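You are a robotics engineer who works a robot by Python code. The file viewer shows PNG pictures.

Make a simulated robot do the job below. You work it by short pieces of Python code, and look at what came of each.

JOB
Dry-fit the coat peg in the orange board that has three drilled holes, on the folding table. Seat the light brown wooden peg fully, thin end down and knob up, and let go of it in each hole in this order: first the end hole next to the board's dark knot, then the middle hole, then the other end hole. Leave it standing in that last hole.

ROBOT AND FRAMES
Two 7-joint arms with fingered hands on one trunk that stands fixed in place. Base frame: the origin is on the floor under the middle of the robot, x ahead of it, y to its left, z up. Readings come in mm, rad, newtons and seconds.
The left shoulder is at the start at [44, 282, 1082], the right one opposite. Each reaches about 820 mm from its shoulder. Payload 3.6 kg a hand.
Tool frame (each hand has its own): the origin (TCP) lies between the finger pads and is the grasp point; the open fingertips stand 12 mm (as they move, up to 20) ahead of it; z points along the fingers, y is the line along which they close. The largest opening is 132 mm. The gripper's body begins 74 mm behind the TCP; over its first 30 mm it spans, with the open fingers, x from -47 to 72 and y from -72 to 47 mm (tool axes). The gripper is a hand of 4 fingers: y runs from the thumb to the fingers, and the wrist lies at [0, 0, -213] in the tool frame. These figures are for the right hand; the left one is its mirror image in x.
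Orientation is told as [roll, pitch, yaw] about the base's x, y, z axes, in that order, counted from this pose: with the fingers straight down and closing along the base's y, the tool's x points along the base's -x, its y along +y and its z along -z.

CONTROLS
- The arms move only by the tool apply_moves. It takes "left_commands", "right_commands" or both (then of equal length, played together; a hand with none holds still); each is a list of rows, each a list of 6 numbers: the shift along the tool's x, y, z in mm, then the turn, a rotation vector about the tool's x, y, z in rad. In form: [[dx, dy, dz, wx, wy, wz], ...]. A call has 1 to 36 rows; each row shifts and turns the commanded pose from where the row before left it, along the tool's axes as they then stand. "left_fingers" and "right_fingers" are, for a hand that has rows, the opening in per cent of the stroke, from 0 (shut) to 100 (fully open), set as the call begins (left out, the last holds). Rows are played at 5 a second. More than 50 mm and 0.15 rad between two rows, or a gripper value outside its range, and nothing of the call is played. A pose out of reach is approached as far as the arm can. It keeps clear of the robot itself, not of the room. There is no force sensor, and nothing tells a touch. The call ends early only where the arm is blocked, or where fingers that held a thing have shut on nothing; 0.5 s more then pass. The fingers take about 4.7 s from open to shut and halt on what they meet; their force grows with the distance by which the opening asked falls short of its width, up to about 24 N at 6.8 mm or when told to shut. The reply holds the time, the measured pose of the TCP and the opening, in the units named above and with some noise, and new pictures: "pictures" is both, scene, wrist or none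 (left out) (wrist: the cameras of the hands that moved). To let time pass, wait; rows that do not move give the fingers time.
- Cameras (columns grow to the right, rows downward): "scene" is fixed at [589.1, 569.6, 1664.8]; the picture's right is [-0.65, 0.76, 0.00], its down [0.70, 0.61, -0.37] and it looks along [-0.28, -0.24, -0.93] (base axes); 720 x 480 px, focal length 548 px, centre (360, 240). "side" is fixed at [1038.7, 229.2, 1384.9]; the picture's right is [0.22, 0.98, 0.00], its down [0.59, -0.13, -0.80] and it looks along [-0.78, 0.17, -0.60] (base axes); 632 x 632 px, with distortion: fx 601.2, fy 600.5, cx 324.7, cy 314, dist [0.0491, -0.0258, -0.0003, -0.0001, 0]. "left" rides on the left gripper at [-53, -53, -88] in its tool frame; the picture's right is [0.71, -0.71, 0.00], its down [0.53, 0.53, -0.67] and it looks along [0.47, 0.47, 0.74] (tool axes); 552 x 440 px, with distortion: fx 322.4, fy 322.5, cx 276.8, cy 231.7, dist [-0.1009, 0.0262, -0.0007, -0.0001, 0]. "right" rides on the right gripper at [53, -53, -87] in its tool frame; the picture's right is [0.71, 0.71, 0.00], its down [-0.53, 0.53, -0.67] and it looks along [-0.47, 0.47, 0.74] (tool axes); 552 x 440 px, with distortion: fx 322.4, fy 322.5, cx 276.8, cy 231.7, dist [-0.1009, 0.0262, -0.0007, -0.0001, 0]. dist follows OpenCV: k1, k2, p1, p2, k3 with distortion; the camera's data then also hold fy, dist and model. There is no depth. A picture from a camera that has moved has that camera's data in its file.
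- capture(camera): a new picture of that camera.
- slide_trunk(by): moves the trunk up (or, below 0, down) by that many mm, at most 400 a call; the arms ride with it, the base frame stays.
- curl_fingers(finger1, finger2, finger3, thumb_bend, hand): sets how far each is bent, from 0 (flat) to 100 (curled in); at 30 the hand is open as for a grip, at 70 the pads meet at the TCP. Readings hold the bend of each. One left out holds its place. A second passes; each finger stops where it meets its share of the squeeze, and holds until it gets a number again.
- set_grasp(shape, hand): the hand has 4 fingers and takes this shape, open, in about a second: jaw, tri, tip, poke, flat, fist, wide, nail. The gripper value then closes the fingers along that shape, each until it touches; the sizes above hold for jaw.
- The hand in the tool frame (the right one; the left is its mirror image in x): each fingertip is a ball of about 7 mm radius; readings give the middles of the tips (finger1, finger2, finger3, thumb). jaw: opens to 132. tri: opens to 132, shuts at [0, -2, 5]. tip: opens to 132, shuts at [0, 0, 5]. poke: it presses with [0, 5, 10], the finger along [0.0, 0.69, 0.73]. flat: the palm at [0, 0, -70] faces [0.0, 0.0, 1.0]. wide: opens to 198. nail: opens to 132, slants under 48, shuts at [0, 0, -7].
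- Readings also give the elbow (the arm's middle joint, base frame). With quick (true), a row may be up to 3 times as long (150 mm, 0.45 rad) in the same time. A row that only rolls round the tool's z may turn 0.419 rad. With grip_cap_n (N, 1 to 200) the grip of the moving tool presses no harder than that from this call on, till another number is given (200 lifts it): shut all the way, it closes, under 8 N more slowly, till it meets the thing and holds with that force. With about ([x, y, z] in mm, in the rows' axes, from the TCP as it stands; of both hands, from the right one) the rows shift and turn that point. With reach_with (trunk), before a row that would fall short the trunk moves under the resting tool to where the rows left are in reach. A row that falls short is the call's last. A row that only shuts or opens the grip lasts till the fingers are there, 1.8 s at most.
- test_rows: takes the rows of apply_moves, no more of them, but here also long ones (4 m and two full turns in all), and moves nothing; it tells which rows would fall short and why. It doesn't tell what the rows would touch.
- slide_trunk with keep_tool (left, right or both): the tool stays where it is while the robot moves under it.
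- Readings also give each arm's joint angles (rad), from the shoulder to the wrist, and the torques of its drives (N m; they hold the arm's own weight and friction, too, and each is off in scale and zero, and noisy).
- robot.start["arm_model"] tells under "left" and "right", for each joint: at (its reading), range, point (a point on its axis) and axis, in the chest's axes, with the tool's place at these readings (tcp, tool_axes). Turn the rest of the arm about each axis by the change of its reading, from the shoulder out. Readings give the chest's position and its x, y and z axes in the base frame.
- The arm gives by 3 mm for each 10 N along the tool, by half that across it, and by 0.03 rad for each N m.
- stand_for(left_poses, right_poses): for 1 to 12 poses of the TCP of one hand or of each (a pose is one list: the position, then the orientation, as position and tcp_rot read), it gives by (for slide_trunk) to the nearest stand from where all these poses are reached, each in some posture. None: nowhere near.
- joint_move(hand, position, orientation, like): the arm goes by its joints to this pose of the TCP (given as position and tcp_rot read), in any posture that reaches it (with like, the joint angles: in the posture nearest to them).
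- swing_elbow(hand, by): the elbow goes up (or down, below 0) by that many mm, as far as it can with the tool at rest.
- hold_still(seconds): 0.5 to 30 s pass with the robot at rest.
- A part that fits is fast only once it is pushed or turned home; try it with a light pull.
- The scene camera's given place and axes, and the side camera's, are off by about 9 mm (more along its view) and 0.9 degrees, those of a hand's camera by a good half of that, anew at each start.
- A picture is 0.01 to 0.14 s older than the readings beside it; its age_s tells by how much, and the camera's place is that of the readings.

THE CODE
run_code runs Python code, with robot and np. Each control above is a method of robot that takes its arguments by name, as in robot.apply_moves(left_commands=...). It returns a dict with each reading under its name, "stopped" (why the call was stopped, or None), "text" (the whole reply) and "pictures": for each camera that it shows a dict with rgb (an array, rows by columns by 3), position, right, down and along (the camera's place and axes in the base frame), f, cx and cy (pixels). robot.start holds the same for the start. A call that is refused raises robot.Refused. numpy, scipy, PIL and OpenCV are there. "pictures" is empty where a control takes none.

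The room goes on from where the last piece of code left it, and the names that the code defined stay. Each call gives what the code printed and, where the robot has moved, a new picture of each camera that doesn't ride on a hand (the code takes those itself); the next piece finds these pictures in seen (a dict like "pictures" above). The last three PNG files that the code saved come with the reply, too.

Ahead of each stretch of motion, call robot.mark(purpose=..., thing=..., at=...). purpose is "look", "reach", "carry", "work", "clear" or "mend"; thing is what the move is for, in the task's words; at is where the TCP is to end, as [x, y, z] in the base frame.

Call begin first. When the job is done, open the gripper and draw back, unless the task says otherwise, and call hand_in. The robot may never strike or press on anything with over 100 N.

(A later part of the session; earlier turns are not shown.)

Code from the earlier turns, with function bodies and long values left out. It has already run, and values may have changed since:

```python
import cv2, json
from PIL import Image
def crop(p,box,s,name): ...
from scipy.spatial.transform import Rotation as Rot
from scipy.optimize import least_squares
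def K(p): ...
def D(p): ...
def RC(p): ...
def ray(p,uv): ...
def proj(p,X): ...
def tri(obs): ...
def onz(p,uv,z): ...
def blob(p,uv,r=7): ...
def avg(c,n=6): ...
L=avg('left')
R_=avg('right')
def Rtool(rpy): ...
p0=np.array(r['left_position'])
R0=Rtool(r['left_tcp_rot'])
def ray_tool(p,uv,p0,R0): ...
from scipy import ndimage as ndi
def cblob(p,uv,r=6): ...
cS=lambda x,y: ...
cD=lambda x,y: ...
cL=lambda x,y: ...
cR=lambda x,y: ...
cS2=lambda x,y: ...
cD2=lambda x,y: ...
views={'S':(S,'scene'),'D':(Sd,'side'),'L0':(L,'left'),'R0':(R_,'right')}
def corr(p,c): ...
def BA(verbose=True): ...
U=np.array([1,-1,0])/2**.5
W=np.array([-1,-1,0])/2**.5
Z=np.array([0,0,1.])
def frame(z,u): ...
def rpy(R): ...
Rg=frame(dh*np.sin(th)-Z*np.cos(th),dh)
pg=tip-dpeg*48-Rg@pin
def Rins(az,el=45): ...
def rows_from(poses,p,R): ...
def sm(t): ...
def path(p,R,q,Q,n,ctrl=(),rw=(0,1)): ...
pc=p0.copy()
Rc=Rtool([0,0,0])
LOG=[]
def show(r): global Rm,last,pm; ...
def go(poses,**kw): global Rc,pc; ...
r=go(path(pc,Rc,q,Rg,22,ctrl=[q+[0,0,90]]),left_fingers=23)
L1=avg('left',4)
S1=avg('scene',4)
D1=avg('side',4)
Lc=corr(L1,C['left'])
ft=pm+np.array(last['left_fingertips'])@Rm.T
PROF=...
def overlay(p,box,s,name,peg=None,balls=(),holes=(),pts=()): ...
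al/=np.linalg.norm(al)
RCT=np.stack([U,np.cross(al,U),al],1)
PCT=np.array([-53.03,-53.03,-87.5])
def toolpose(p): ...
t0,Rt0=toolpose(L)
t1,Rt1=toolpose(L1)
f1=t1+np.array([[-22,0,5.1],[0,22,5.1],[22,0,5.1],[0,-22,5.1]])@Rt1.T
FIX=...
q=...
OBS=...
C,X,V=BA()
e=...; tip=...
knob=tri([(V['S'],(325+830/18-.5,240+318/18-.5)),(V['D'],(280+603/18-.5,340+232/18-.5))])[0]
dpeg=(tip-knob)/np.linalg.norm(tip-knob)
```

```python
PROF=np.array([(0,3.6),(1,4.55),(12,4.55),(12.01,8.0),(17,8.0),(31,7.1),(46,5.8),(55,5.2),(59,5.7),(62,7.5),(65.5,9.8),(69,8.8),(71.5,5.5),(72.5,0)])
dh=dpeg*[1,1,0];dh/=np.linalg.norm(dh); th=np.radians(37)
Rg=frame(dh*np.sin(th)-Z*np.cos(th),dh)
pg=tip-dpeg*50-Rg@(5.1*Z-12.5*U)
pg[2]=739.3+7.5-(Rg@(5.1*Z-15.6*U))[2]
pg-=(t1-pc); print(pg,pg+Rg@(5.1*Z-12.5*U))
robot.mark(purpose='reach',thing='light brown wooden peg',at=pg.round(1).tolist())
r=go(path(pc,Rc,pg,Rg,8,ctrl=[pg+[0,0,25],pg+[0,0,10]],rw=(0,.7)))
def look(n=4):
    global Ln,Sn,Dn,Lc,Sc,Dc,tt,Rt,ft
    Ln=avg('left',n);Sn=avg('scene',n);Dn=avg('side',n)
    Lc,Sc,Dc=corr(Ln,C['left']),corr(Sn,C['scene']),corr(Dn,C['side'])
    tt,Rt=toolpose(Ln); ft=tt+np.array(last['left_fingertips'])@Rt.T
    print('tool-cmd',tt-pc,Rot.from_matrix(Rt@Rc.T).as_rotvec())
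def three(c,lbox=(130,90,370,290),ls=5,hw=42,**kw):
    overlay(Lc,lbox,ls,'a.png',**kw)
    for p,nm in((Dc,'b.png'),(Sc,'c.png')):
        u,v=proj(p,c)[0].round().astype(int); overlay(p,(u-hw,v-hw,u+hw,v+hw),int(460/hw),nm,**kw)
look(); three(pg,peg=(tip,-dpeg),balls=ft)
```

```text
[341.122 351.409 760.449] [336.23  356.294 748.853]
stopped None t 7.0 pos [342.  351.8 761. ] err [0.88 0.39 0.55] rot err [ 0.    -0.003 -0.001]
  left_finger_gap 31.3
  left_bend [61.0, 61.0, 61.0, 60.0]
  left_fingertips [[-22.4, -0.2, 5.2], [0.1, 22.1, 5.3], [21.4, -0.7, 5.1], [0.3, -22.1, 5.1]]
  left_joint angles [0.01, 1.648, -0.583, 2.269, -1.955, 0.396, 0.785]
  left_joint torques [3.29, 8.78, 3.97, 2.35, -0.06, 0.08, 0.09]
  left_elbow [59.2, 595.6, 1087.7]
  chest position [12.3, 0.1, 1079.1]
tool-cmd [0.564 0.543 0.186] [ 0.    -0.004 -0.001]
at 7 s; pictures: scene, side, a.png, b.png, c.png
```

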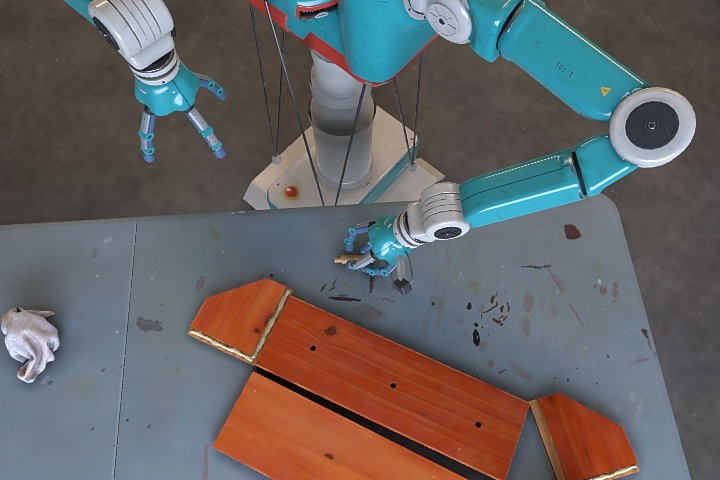

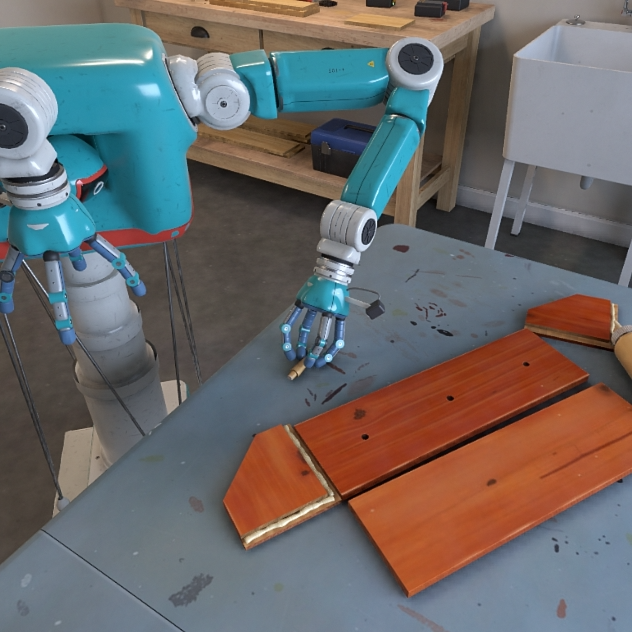

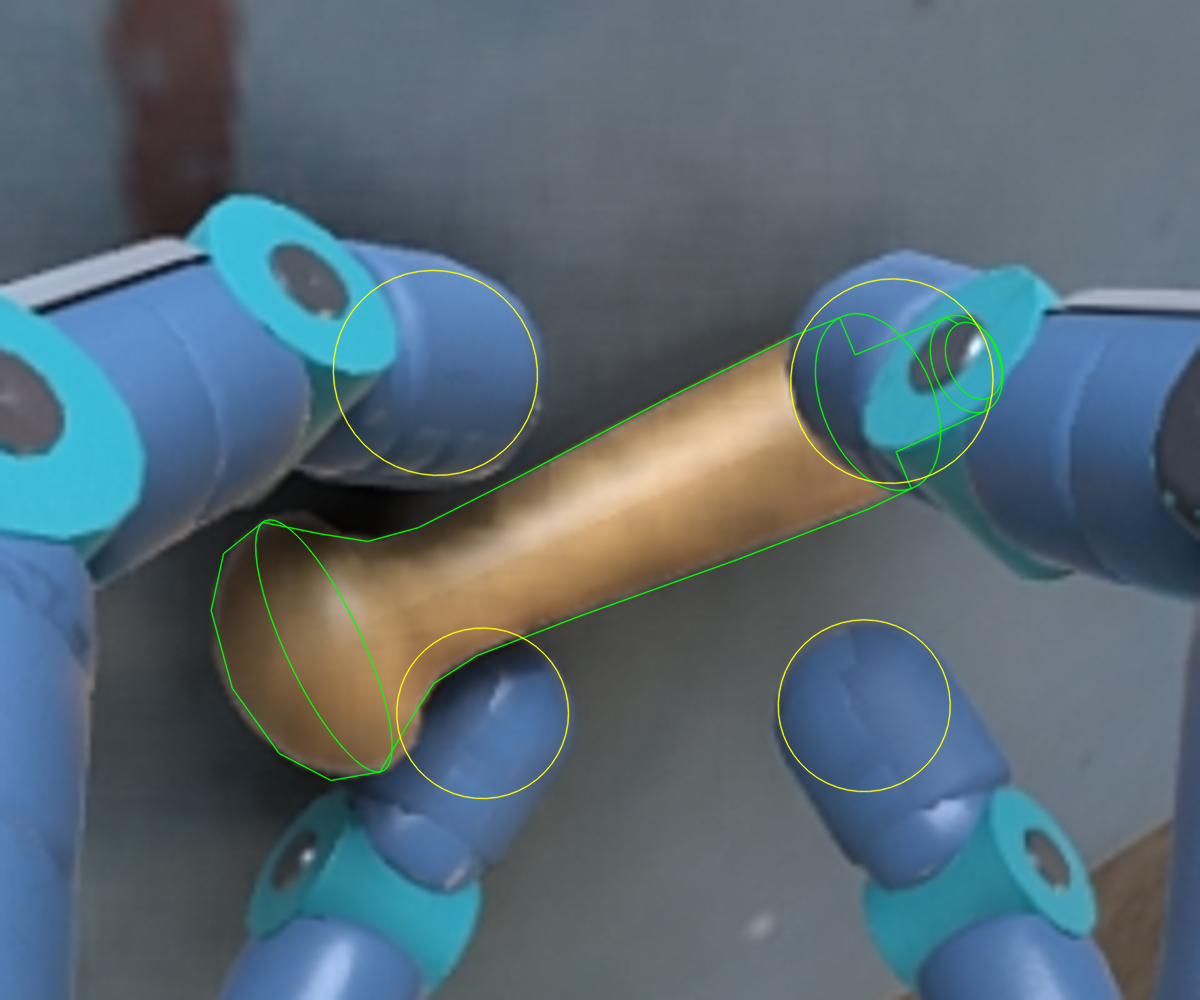

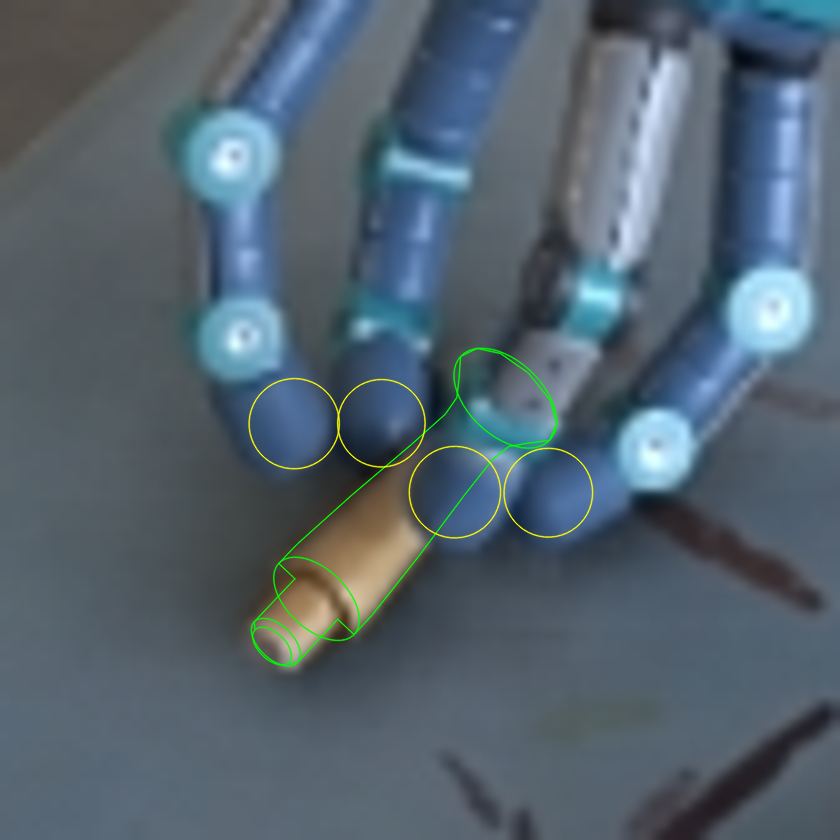

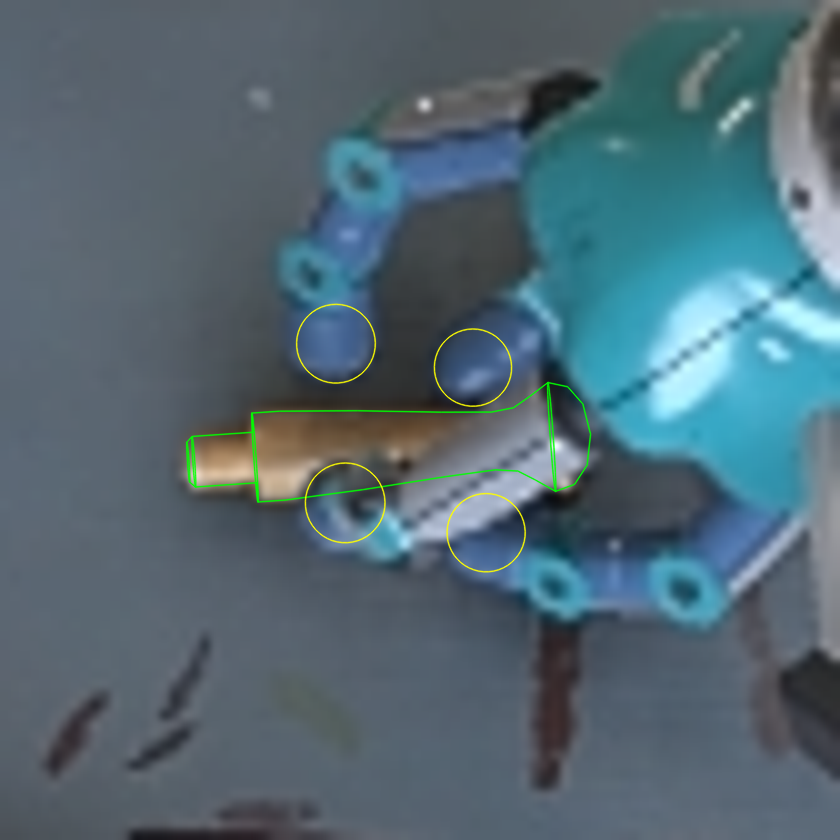

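```python
L2=Ln
r=go([(pc,Rc)],left_fingers=0,grip_cap_n=12)
look(); three(pg,peg=(tip,-dpeg),balls=ft)
```

```text
stopped None t 8.8 pos [340.7 351.7 761. ] err [-0.42  0.29  0.55] rot err [ 0.    -0.005 -0.003]
  left_finger_gap 5.7
  left_bend [66.0, 65.0, 70.0, 70.0]
  left_fingertips [[-14.1, 0.4, 5.0], [-0.4, 14.1, 5.5], [6.8, 0.0, 5.5], [-0.5, -5.9, 5.0]]
  left_joint angles [0.009, 1.649, -0.583, 2.271, -1.953, 0.394, 0.785]
  left_joint torques [3.02, 9.35, 3.42, 1.87, 0.06, 0.11, 0.0]
  left_elbow [59.2, 595.6, 1087.7]
  chest position [12.2, 0.0, 1079.1]
tool-cmd [0.127 0.545 0.421] [-0.001 -0.005 -0.002]
at 9 s; pictures: scene, side, a.png, b.png, c.png
```

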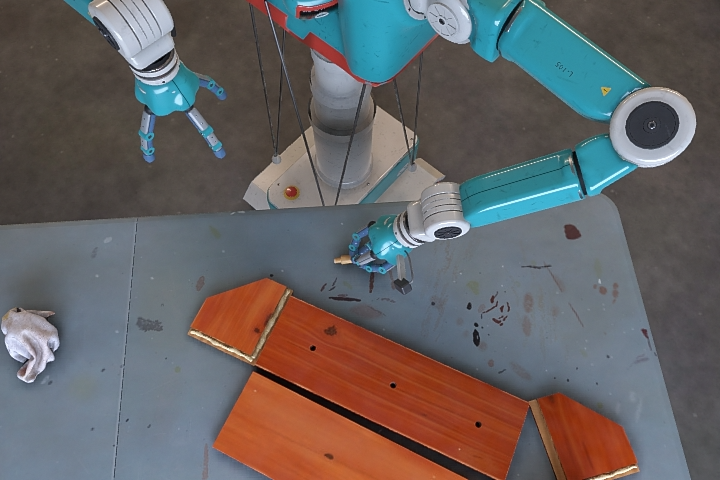

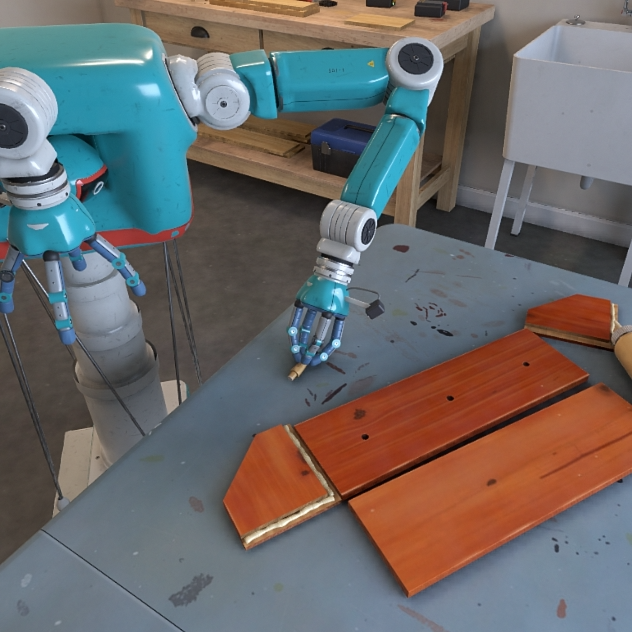

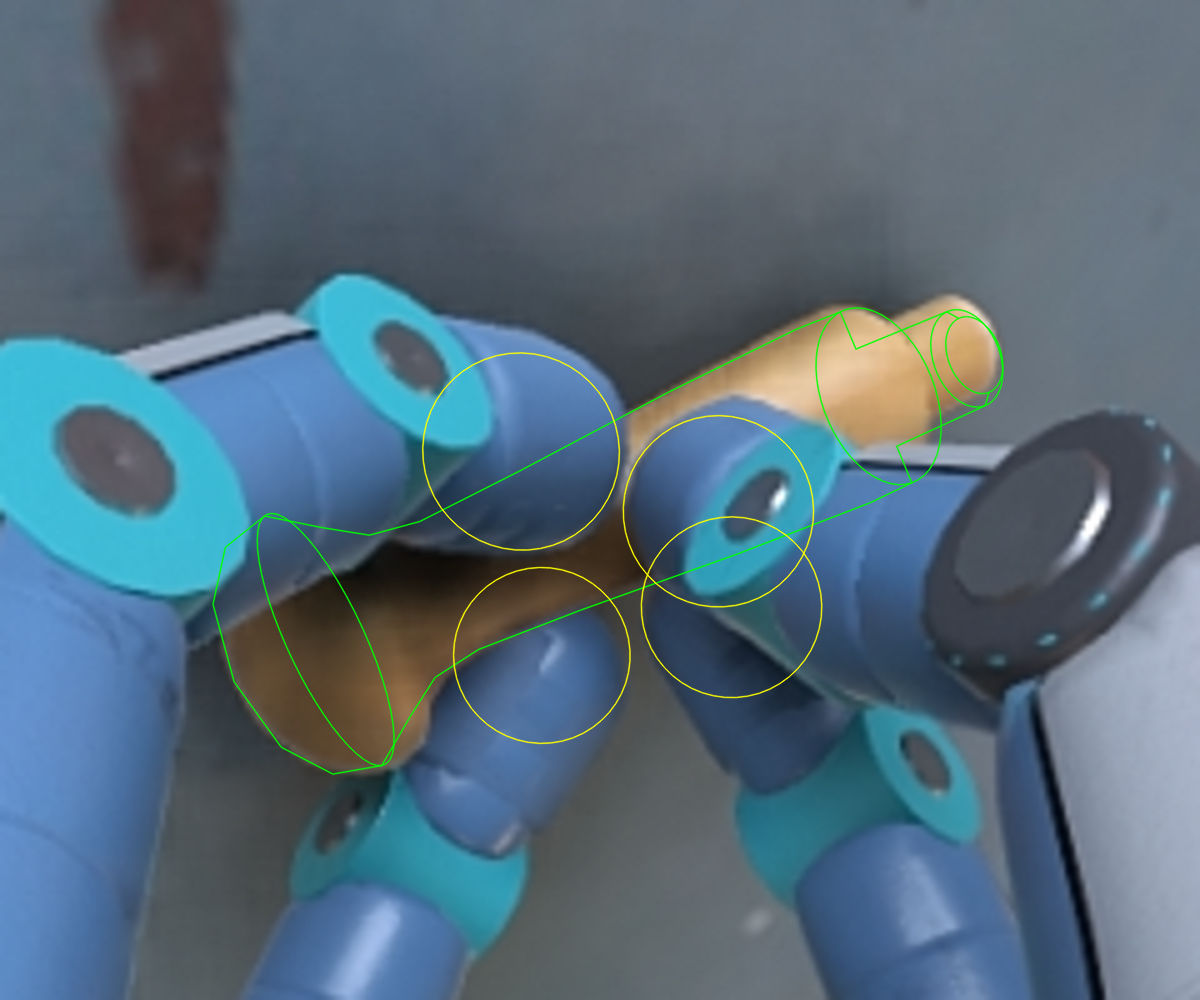

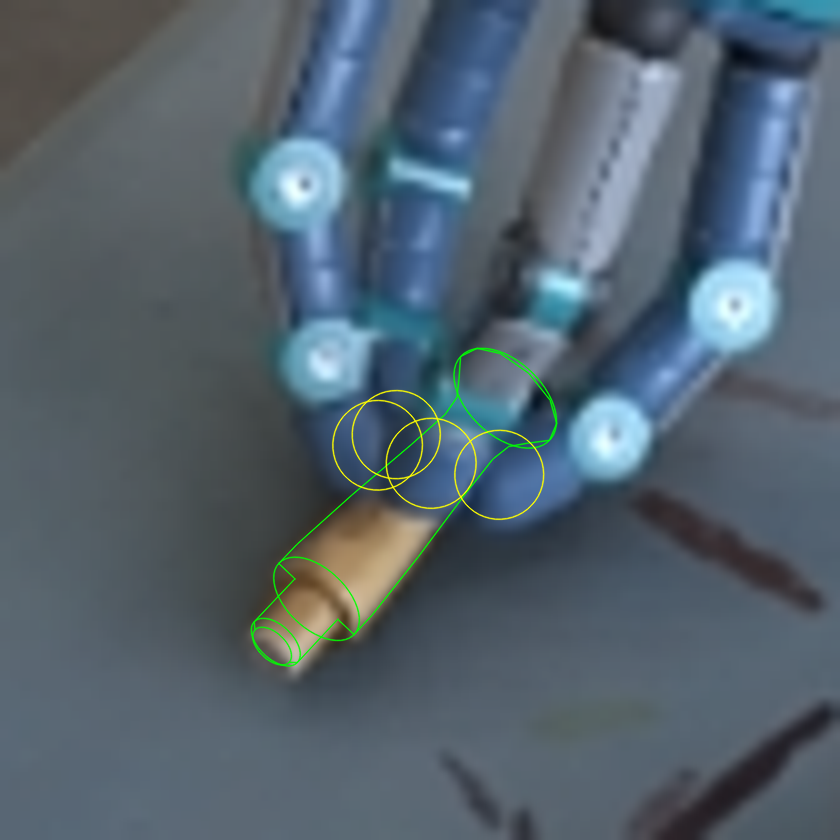

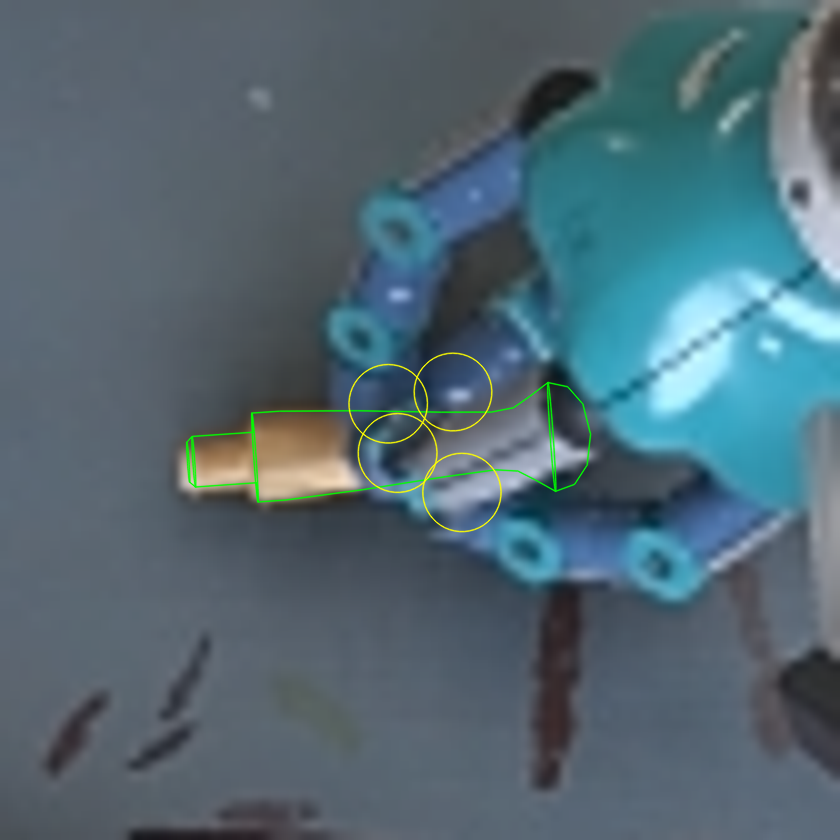

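```python
robot.mark(purpose='carry',thing='light brown wooden peg to the end hole next to the dark knot',at=(X['h1']+[-8,-4,27]).round(1).tolist())
r=go(path(pc,Rc,pc+[2,0,35],Rc,6))
look(); 
three(pc,peg=(tip+[2,0,35],-dpeg),balls=ft)
```

```text
stopped None t 11.2 pos [342.8 350.6 796.7] err [-0.32 -0.81  1.25] rot err [ 0.001 -0.003  0.001]
  left_finger_gap 9.1
  left_bend [67.0, 66.0, 70.0, 68.0]
  left_fingertips [[-12.3, 0.0, 5.0], [0.3, 13.7, 5.1], [6.3, -0.2, 5.1], [0.0, -6.4, 4.7]]
  left_joint angles [0.014, 1.78, -0.536, 2.328, -1.84, 0.36, 0.791]
  left_joint torques [3.79, 9.18, 4.3, 1.68, -0.08, -0.27, 0.07]
  left_elbow [60.9, 592.1, 1128.9]
  chest position [12.4, 0.1, 1079.1]
tool-cmd [-0.676  0.028  1.825] [ 0.    -0.003 -0.001]
at 11 s; pictures: scene, side, a.png, b.png, c.png
```

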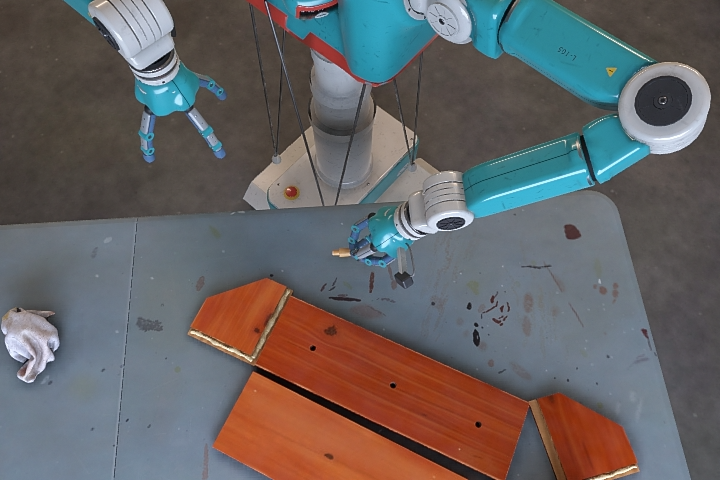

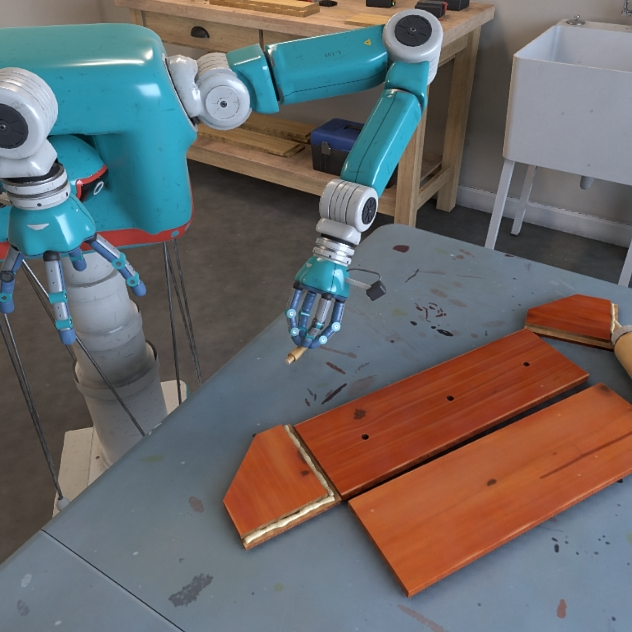

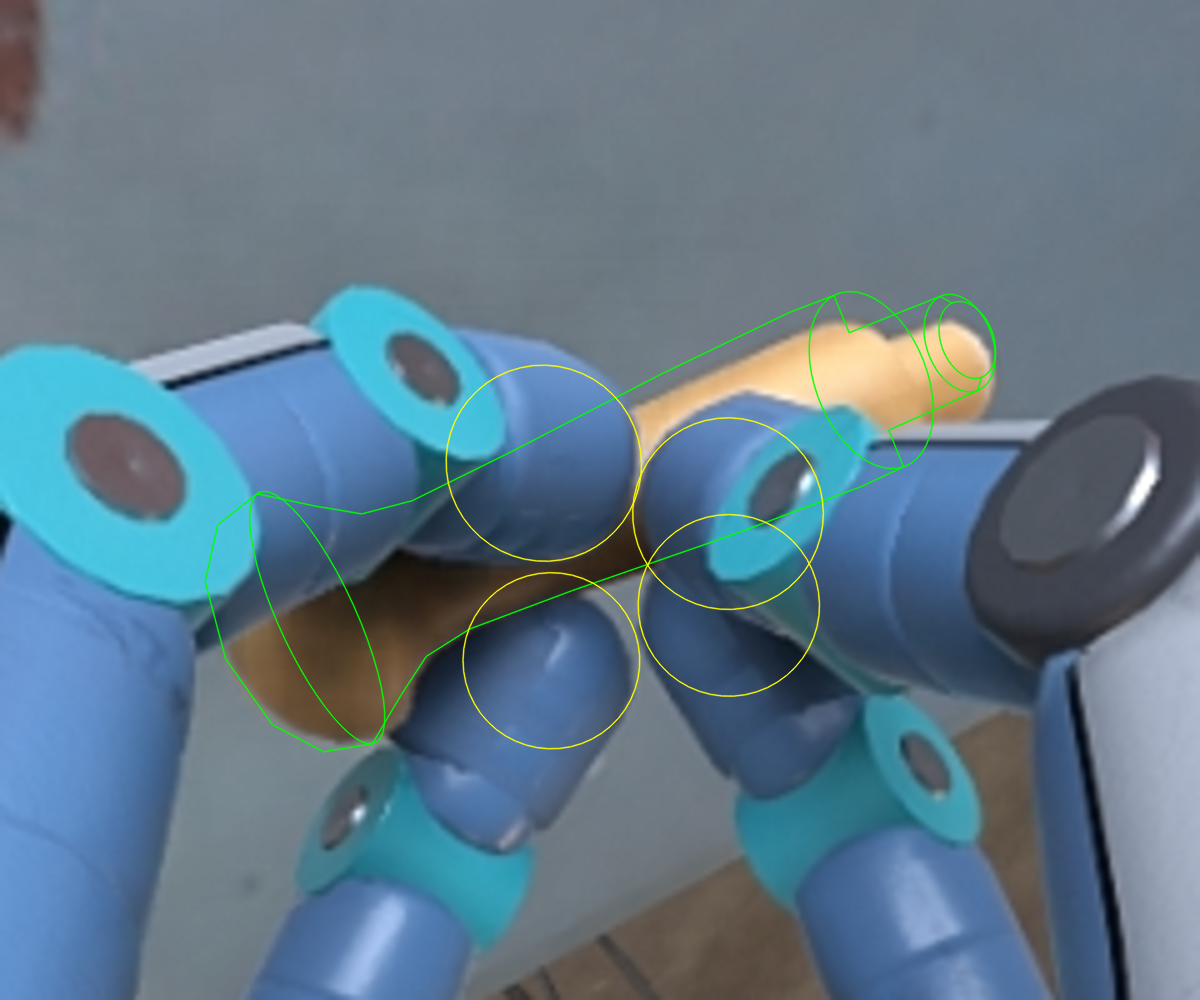

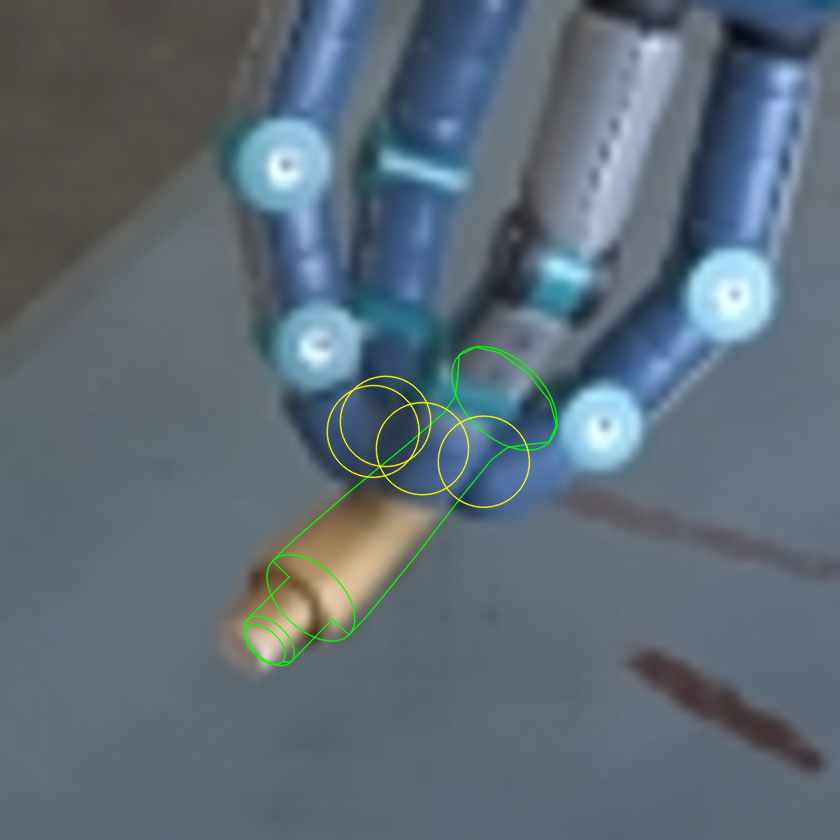

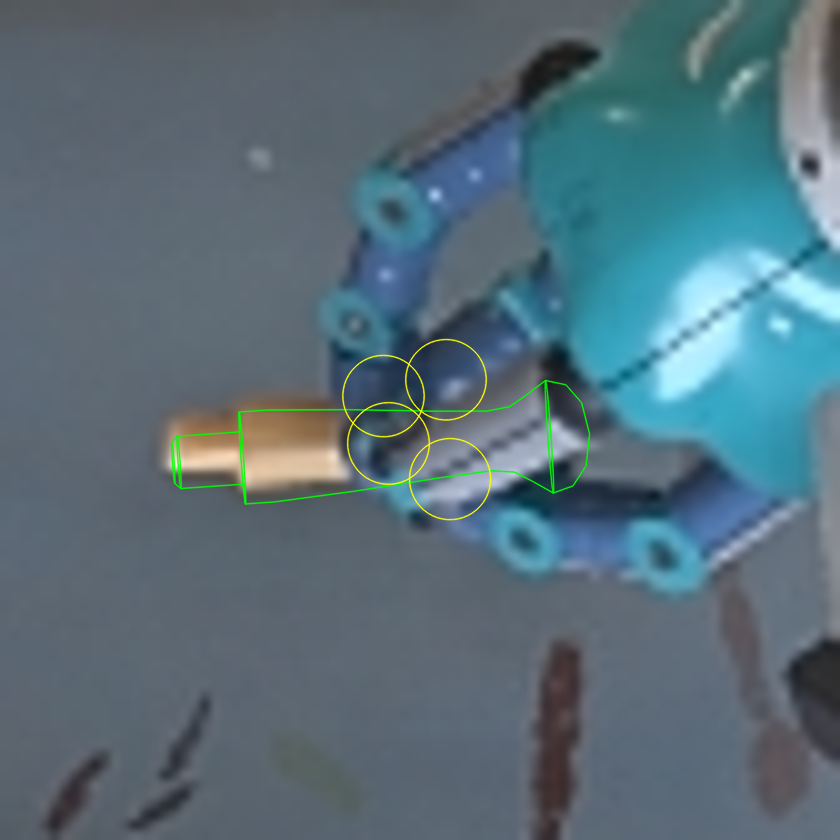

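```python
from scipy.interpolate import PchipInterpolator
def mkprof(q):
    rt,lt,r0,r1,r2,r3,r4,r5,r6,rk,r7,Ln_=q
    s=np.array([lt+.01,20,31,44,54,59,62,65.5,69,Ln_-.8,Ln_]);r=np.array([r0,r1,r2,r3,r4,r5,r6,rk,r7,4.2,0])
    ss=np.r_[np.linspace(s[0],56,10),np.linspace(57.5,Ln_-.8,13),Ln_]
    return np.vstack([[0,0],[0,rt-.9],[.9,rt],[lt,rt],np.c_[ss,PchipInterpolator(s,r)(ss)]])
def sdfgrid(P):
    g=.2;s,r=np.meshgrid(np.arange(-15,90,g),np.arange(0,25,g),indexing='ij');Q=np.stack([s,r],-1);d=np.full(s.shape,1e9)
    for a,b in zip(P,P[1:]):
        t=np.clip(((Q-a)@(b-a))/((b-a)@(b-a)),0,1);d=np.minimum(d,np.linalg.norm(Q-a-t[...,None]*(b-a),axis=-1))
    ins=(s>0)&(s<P[-1,0])&(r<np.interp(s,P[1:,0],P[1:,1]));return np.where(ins,-d,d)
def rays(p,uv):
    n=cv2.undistortPoints(np.array(uv,float)[:,None],K(p),D(p))[:,0];d=np.c_[n,np.ones(len(n))]@RC(p).T
    return d/np.linalg.norm(d,axis=1)[:,None]
def sil(p,d,t,a,G):
    o=p['position'];c=(t+a*36-o)@d.T;P=o+d[:,None]*(c[:,None]+np.arange(-40,40,.25))[...,None]-t
    s=P@a;r=np.linalg.norm(P-s[...,None]*a,axis=-1)
    return ndi.map_coordinates(G,[(s+15)/.2,r/.2],order=1,mode='nearest').min(1)
def edges(p,t,a,G,rng=2.5,bg='table'):
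    im=p['rgb'].astype(float);e=proj(p,[t,t+72*a]);sc=p['f']/np.linalg.norm(t+36*a-p['position'])
    lo=e.min(0)-14*sc;hi=e.max(0)+14*sc;st=max(sc*.5,.4)
    uu,vv=np.meshgrid(np.arange(lo[0],hi[0],st),np.arange(lo[1],hi[1],st))
    F=sil(p,rays(p,np.c_[uu.ravel(),vv.ravel()]),t,a,G).reshape(uu.shape)
    cs=max(cv2.findContours((F<0).astype(np.uint8),cv2.RETR_EXTERNAL,cv2.CHAIN_APPROX_NONE)[0],key=len)[::2,0]
    gy,gx=np.gradient(F);out=[]
    for x,y in cs:
        n=np.array([gx[y,x],gy[y,x]]);n/=np.linalg.norm(n)+1e-9;c=np.array([uu[y,x],vv[y,x]])-n*F[y,x]*sc
        w=max(rng*sc,1.2)+2;ts=np.arange(-w,w+.01,.1);q=c+ts[:,None]*n
        col=np.stack([ndi.map_coordinates(im[...,k],[q[:,1],q[:,0]],order=1) for k in range(3)],1)
        v=col[:,0]-.7*col[:,2] if bg=='table' else col[:,1]
        g=-ndi.gaussian_filter1d(v,5,order=1);k=20+np.argmax(g[20:-20])
        if k in(20,len(g)-21):continue
        ci,co=col[k-20],col[k+20]
        if not(ci[0]>ci[2]*1.12 and ci[1]>.6*ci[0] and v[k-20]-v[k+20]>20):continue
        if bg=='table' and not(co[2]<co[0]*1.3 and co[1]<co[0]*1.25 and co[0]<co[2]*1.25):continue
        if bg!='table' and not(co[1]<.58*co[0]):continue
        out.append(q[k])
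    return np.array(out).reshape(-1,2)
def unit(v): v=np.array(v,float);return v/np.linalg.norm(v)
def fitpeg(cams_,t,a,bg='table',its=(4,2,1),sig=(.15,.4,.4),prior=None):
    for rng in its:
        E=[edges(p,t,a,G,rng,bg) for p in cams_];Dd=[rays(p,e) if len(e) else None for p,e in zip(cams_,E)]
        b1=unit(np.cross(a,[.3,.5,.8]));b2=np.cross(a,b1)
        def f(x):
            t2,a2=t+x[:3],unit(a+(x[3]*b1+x[4]*b2)/50)
            o=[sil(p,d,t2,a2,G)/s for p,d,s in zip(cams_,Dd,sig) if d is not None]
            return np.concatenate(o+([prior(t2,a2)] if prior else []))
        s=least_squares(f,np.zeros(5),loss='cauchy',f_scale=1.5*rng,jac='3-point');x=s.x
        t,a=t+x[:3],unit(a+(x[3]*b1+x[4]*b2)/50)
    print('edges',[len(e) for e in E],'med res',[np.median(abs(sil(p,d,t,a,G))).round(2) for p,d in zip(cams_,Dd) if d is not None])
    return t,a,E
q0=np.array([4.55,12,8,7.9,7.1,5.9,5.2,5.7,7.5,9.8,8.8,72.3]);G=sdfgrid(mkprof(q0))
cs=[corr(L2,C['left']),V['L1'],V['S'],V['D']]
t,a,E=fitpeg(cs,tip,-dpeg,its=(2,1.2),sig=(.15,.15,.3,.3));Dd=[rays(p,e) for p,e in zip(cs,E)]
b1=unit(np.cross(a,Z));b2=np.cross(a,b1)
def f(x):
    G=sdfgrid(mkprof(q0+x[5:]));return np.concatenate([sil(p,d,t+x[:3],unit(a+(x[3]*b1+x[4]*b2)/50),G)/s for p,d,s in zip(cs,Dd,(.15,.15,.4,.4))]+[x[5:]/.7])
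s=least_squares(f,np.zeros(17),loss='cauchy',f_scale=1.5,max_nfev=12);qp=q0+s.x[5:];print(qp,t+s.x[:3],a)
PP=mkprof(qp);G=sdfgrid(PP)
kk=np.argmax(PP[:,1]);PROF=np.vstack([PP[1:5],PP[[6,8,11,13,15,17]],PP[kk:]])
tb,ab,E=fitpeg([Lc,Sc,Dc],tip+[1,-3,35],-dpeg)
def rel():
    global tT,aT
    tT,aT=Rt.T@(tb-tt),Rt.T@ab;B=np.stack([U,W,Z])
    print('tip',tb,'axis',ab,'| tool uwz tip',B@tT,'axis',B@aT,'elev',np.degrees(np.arcsin(-aT[2])))
    wv=unit(W-aT*(W@aT));nv=np.cross(aT,wv)*np.sign(np.cross(aT,wv)@U)
    for f_ in last['left_fingertips']: d=np.array(f_)-tT;print('  finger s,lat,up',np.array([d@aT,d@wv,d@nv]).round(1),'R',np.interp(d@aT,PP[1:,0],PP[1:,1]).round(1))
rel();three(pc,peg=(tb,ab));L3=Ln
```

```text
edges [85, 46, 115, 90] med res [np.float64(0.23), np.float64(0.22), np.float64(0.19), np.float64(0.29)]
[ 4.693 12.413  7.87   7.551  6.762  5.79   5.039  5.767  7.853  9.801  8.101 72.629] [371.441 320.637 747.045] [-0.707  0.707  0.021]
edges [48, 50, 43] med res [np.float64(0.07), np.float64(0.2), np.float64(0.46)]
tip [371.678 318.459 782.398] axis [-0.666  0.745  0.038] | tool uwz tip [26.109 -2.677 38.399] axis [-0.773  0.056 -0.632] elev 39.20844469069437
  finger s,lat,up [48.7  8.7  3.8] R 5.4
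  finger s,lat,up [48.1 -9.9  3.2] R 5.4
  finger s,lat,up [37.6 -3.8 12.2] R 6.3
  finger s,lat,up [38.4  5.1 12.4] R 6.2
at 11 s; pictures: a.png, b.png, c.png
```

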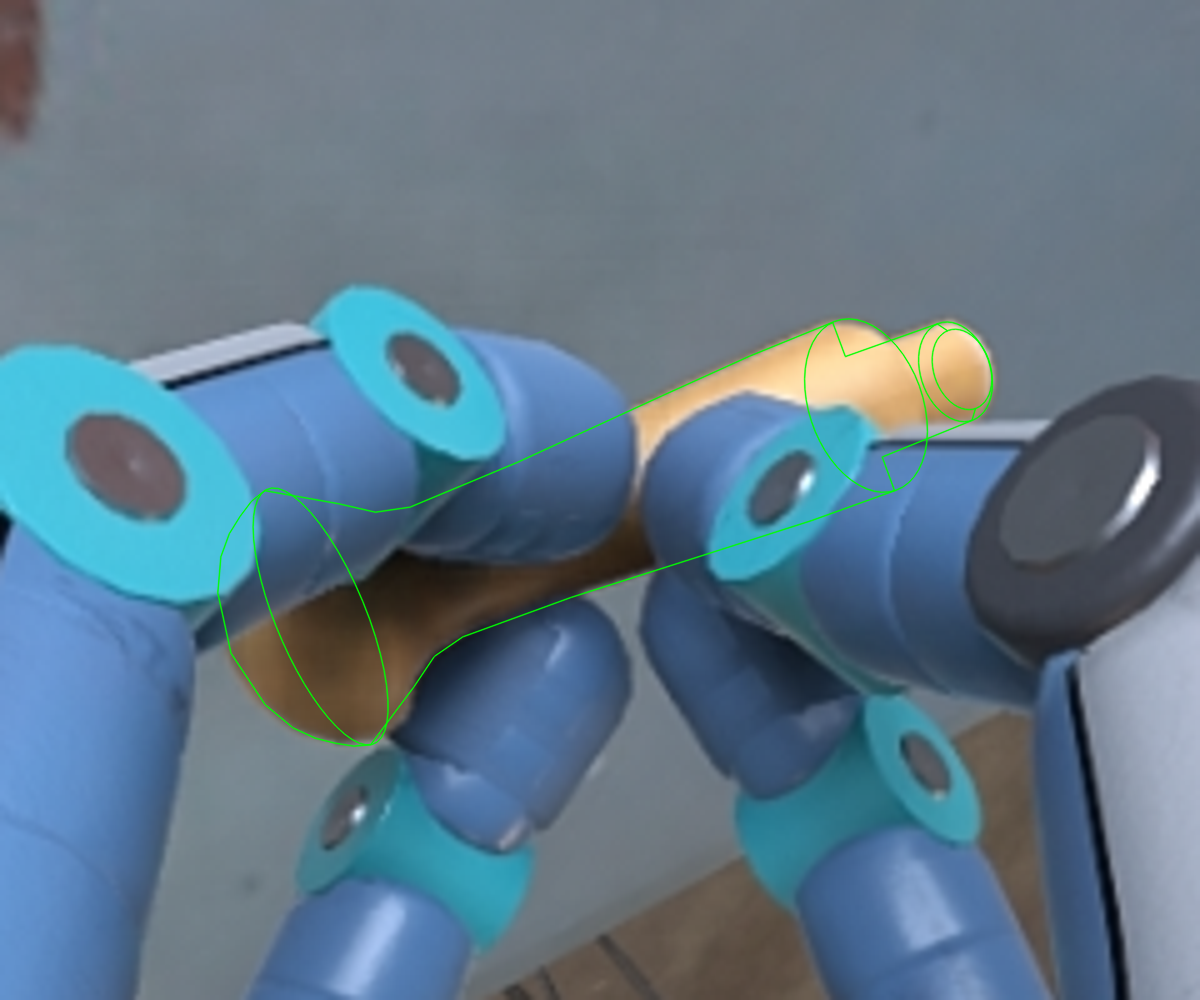

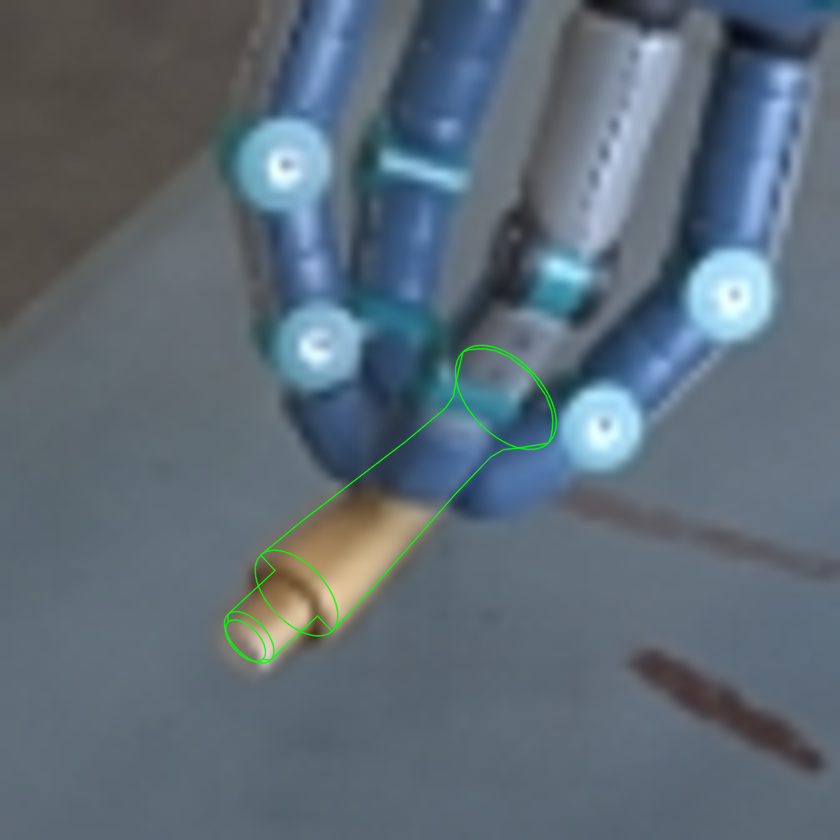

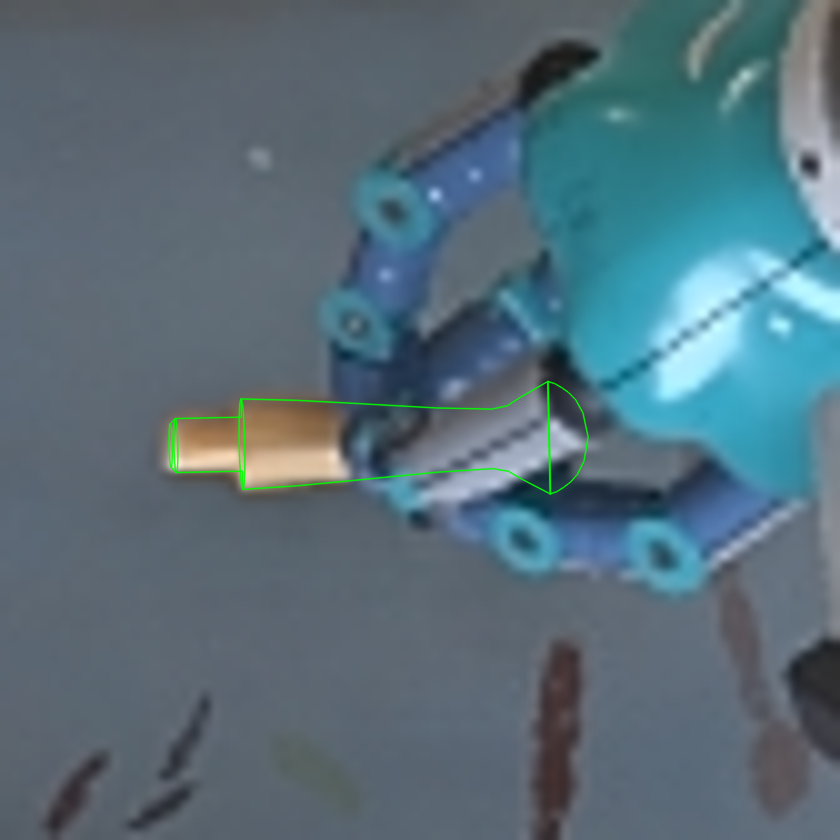

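```python
look(); tb,ab,E=fitpeg([Lc,Sc,Dc],tb,ab,its=(2,1));rel()
show(robot.hold_still(seconds=1))
look(); tb,ab,E=fitpeg([Lc,Sc,Dc],tb,ab,its=(2,1));rel()
overlay(Lc,(130,90,370,290),5,'a.png',peg=(tb,ab))
```

```text
tool-cmd [-0.372  0.636  1.403] [ 0.    -0.004 -0.001]
edges [48, 50, 41] med res [np.float64(0.05), np.float64(0.35), np.float64(0.24)]
tip [372.22  318.396 781.536] axis [-0.683  0.73   0.01 ] | tool uwz tip [26.328 -2.984 39.157] axis [-0.791  0.033 -0.611] elev 37.67080677020315
  finger s,lat,up [49.  10.1  5.6] R 5.3
  finger s,lat,up [48.9 -8.5  5.1] R 5.3
  finger s,lat,up [38.  -2.6 13.7] R 6.2
  finger s,lat,up [38.5  6.2 13.9] R 6.2
stopped None t 16.7 pos [342.7 350.7 795.7] err [-0.42 -0.71  0.25] rot err [-0.001 -0.004 -0.   ]
  left_finger_gap 10.3
  left_bend [67.0, 66.0, 70.0, 68.0]
  left_fingertips [[-12.3, 0.0, 5.0], [0.3, 13.7, 5.1], [6.4, 0.0, 3.5], [0.4, -7.8, 4.0]]
  left_joint angles [0.016, 1.777, -0.536, 2.327, -1.838, 0.363, 0.787]
  left_joint torques [4.35, 8.97, 4.08, 1.37, 0.02, -0.19, 0.01]
  left_elbow [60.2, 588.8, 1125.8]
  chest position [12.4, 0.2, 1079.0]
tool-cmd [-0.272  0.636  1.403] [ 0.    -0.004 -0.001]
edges [49, 49, 45] med res [np.float64(0.05), np.float64(0.29), np.float64(0.27)]
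tip [372.334 318.282 781.438] axis [-0.686  0.728  0.005] | tool uwz tip [26.341 -3.055 39.29 ] axis [-0.793  0.029 -0.608] elev 37.43716977016609
  finger s,lat,up [49.  10.3  5.9] R 5.3
  finger s,lat,up [49.  -8.3  5.4] R 5.3
  finger s,lat,up [39.  -2.6 15.1] R 6.2
  finger s,lat,up [38.   7.2 15.5] R 6.2
at 17 s; pictures: scene, side, a.png
```

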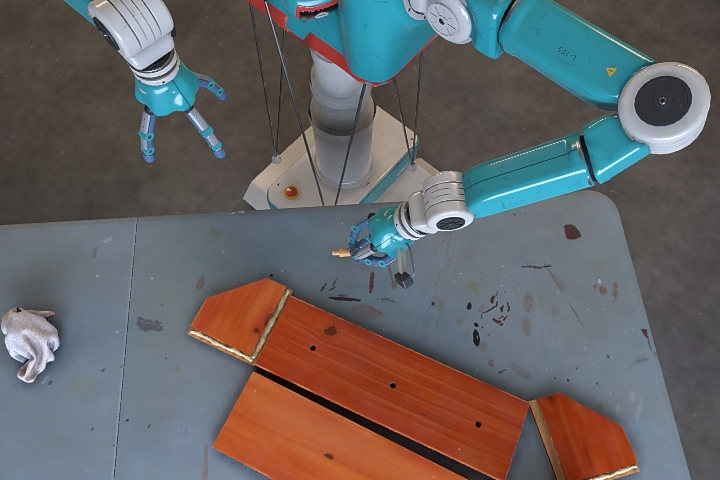

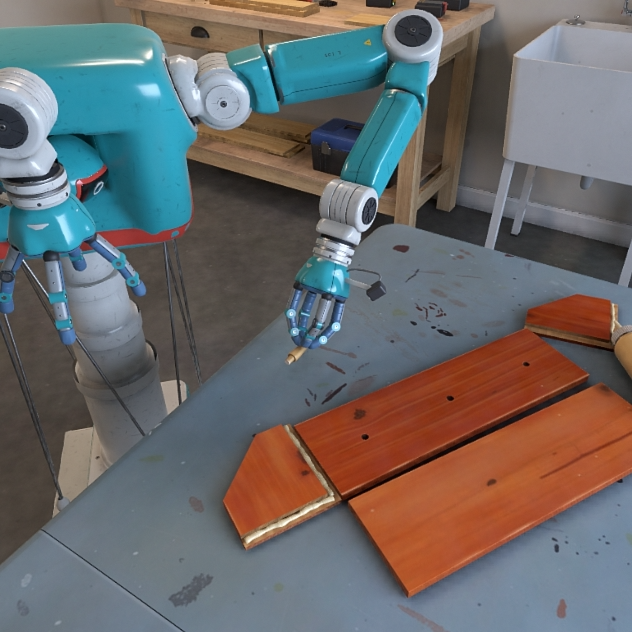

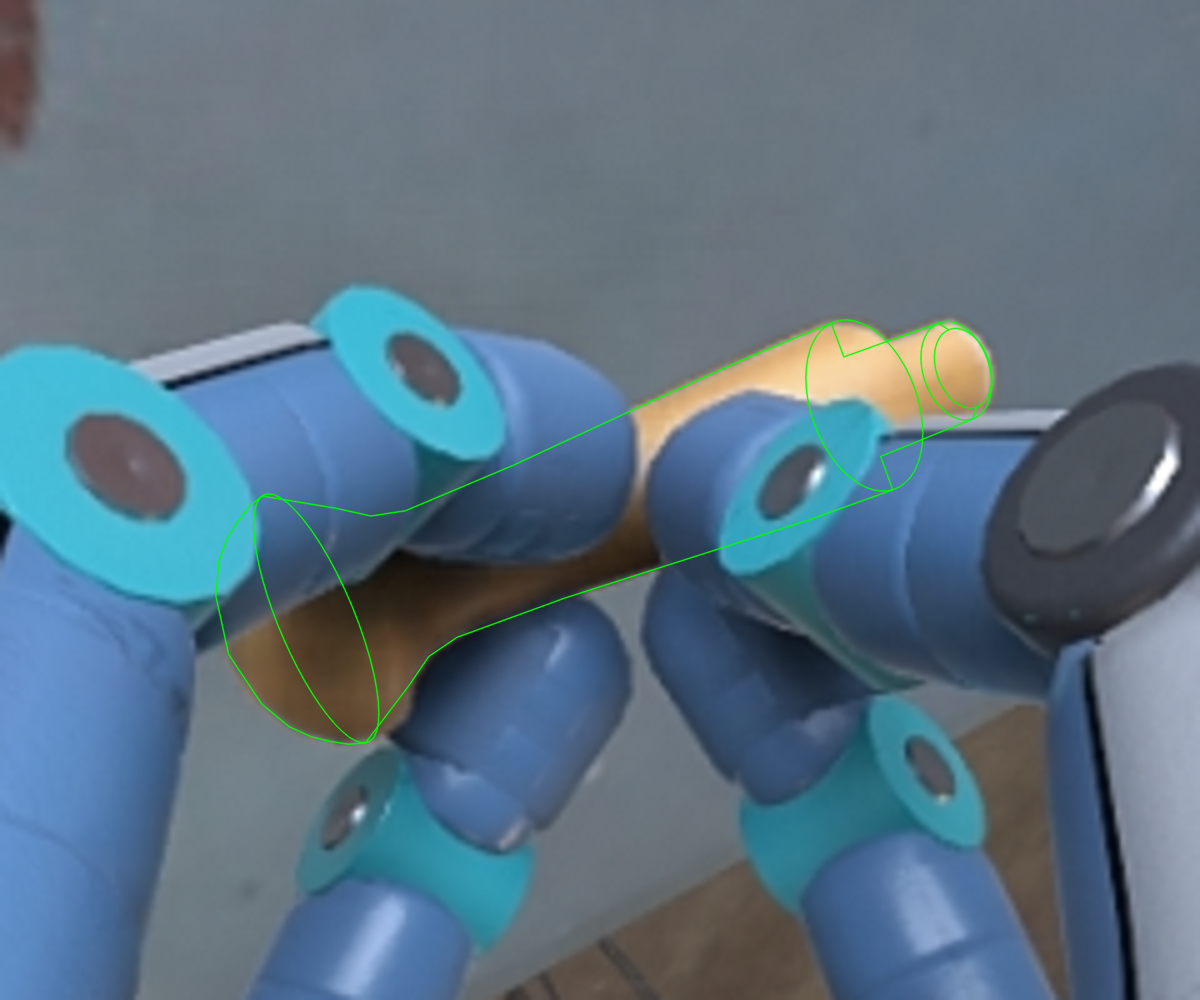

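```python
def prior_pinch(t,a):
    m=(ft[0]+ft[1])/2;w=unit(ft[0]-ft[1]);d=m-t;d=d-a*(d@a);return np.array([d@w/.15])
tb,ab,E=fitpeg([Lc,Sc,Dc],tb,ab,its=(1,),prior=prior_pinch);rel()
def Rup(aT,az):
    h=unit(-Z-aT*(-Z@aT));a=np.radians(az);H=np.array([np.cos(a),np.sin(a),0])
    return np.stack([H,np.cross(Z,H),Z],1)@np.stack([h,np.cross(aT,h),aT],1).T
AZ=215;R1=Rup(aT,AZ);q=X['h1']+[0,0,22]-R1@tT
ps=path(pc,Rc,q,R1,26,ctrl=[pc+[30,10,40],q+[-10,0,30]],rw=(0,1))
rv=Rot.from_matrix(Rc.T@R1).as_rotvec();print(np.linalg.norm(rv))
print(np.array([[ (p+R@tT)[2],(p+R@PCT)[2],(p+R@[0,0,-213])[2]] for p,R in ps[::3]]).T)
rows=np.array(rows_from(ps,pc,Rc));print(np.linalg.norm(rows[:,3:],axis=1).max())
tx=robot.test_rows(left_commands=rows.tolist())['text'];print(tx)
if tx.startswith('every') and np.linalg.norm(rows[:,3:],axis=1).max()<.15:
    r=go(ps);look();tb,ab=tt+Rt@tT,Rt@aT
    three(X['h1']+[0,0,30],lbox=(160,90,400,290),peg=(tb,ab),holes=[X['h1']])
```

```text
edges [49, 49, 44] med res [np.float64(0.04), np.float64(0.37), np.float64(0.28)]
tip [372.344 318.275 781.52 ] axis [-0.686  0.728  0.002] | tool uwz tip [26.399 -3.053 39.231] axis [-0.796  0.03  -0.605] elev 37.23359170985309
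  finger s,lat,up [49.  10.3  6. ] R 5.3
  finger s,lat,up [49.  -8.3  5.5] R 5.3
  finger s,lat,up [39.  -2.6 15.2] R 6.2
  finger s,lat,up [38.   7.2 15.6] R 6.2
2.1646760431675247
[[ 780.291  783.866  789.017  792.628  792.914  789.695  784.006  777.839  773.954]
 [ 866.528  882.219  908.01   931.558  941.942  934.599  913.647  889.645  874.781]
 [ 966.686  981.301 1004.474 1023.722 1028.676 1015.964  990.863  964.409  948.566]]
0.12463883452921823
every row is in reach
left fingertips at the last pose, as now bent (base frame): [[515.0, 388.0, 823.0], [505.0, 403.0, 824.0], [500.0, 393.0, 813.0], [506.0, 385.0, 812.0]]
stopped None t 24.7 pos [502.5 390.5 819.6] err [-0.2   0.89  1.12] rot err [0.002 0.002 0.004]
  left_finger_gap 11.4
  left_bend [67.0, 66.0, 70.0, 67.0]
  left_fingertips [[-11.9, 0.2, 3.8], [0.3, 13.7, 5.1], [6.4, 0.0, 3.5], [0.3, -7.8, 3.3]]
  left_joint angles [0.894, 1.192, -1.171, 2.128, -2.822, 1.587, -0.471]
  left_joint torques [10.3, 5.63, 5.14, 1.61, -0.41, 0.27, 0.04]
  left_elbow [220.5, 531.8, 1021.2]
  chest position [12.6, 0.2, 1079.0]
tool-cmd [-0.494 -1.271  2.018] [0.003 0.003 0.005]
at 25 s; pictures: scene, side, a.png, b.png, c.png
```

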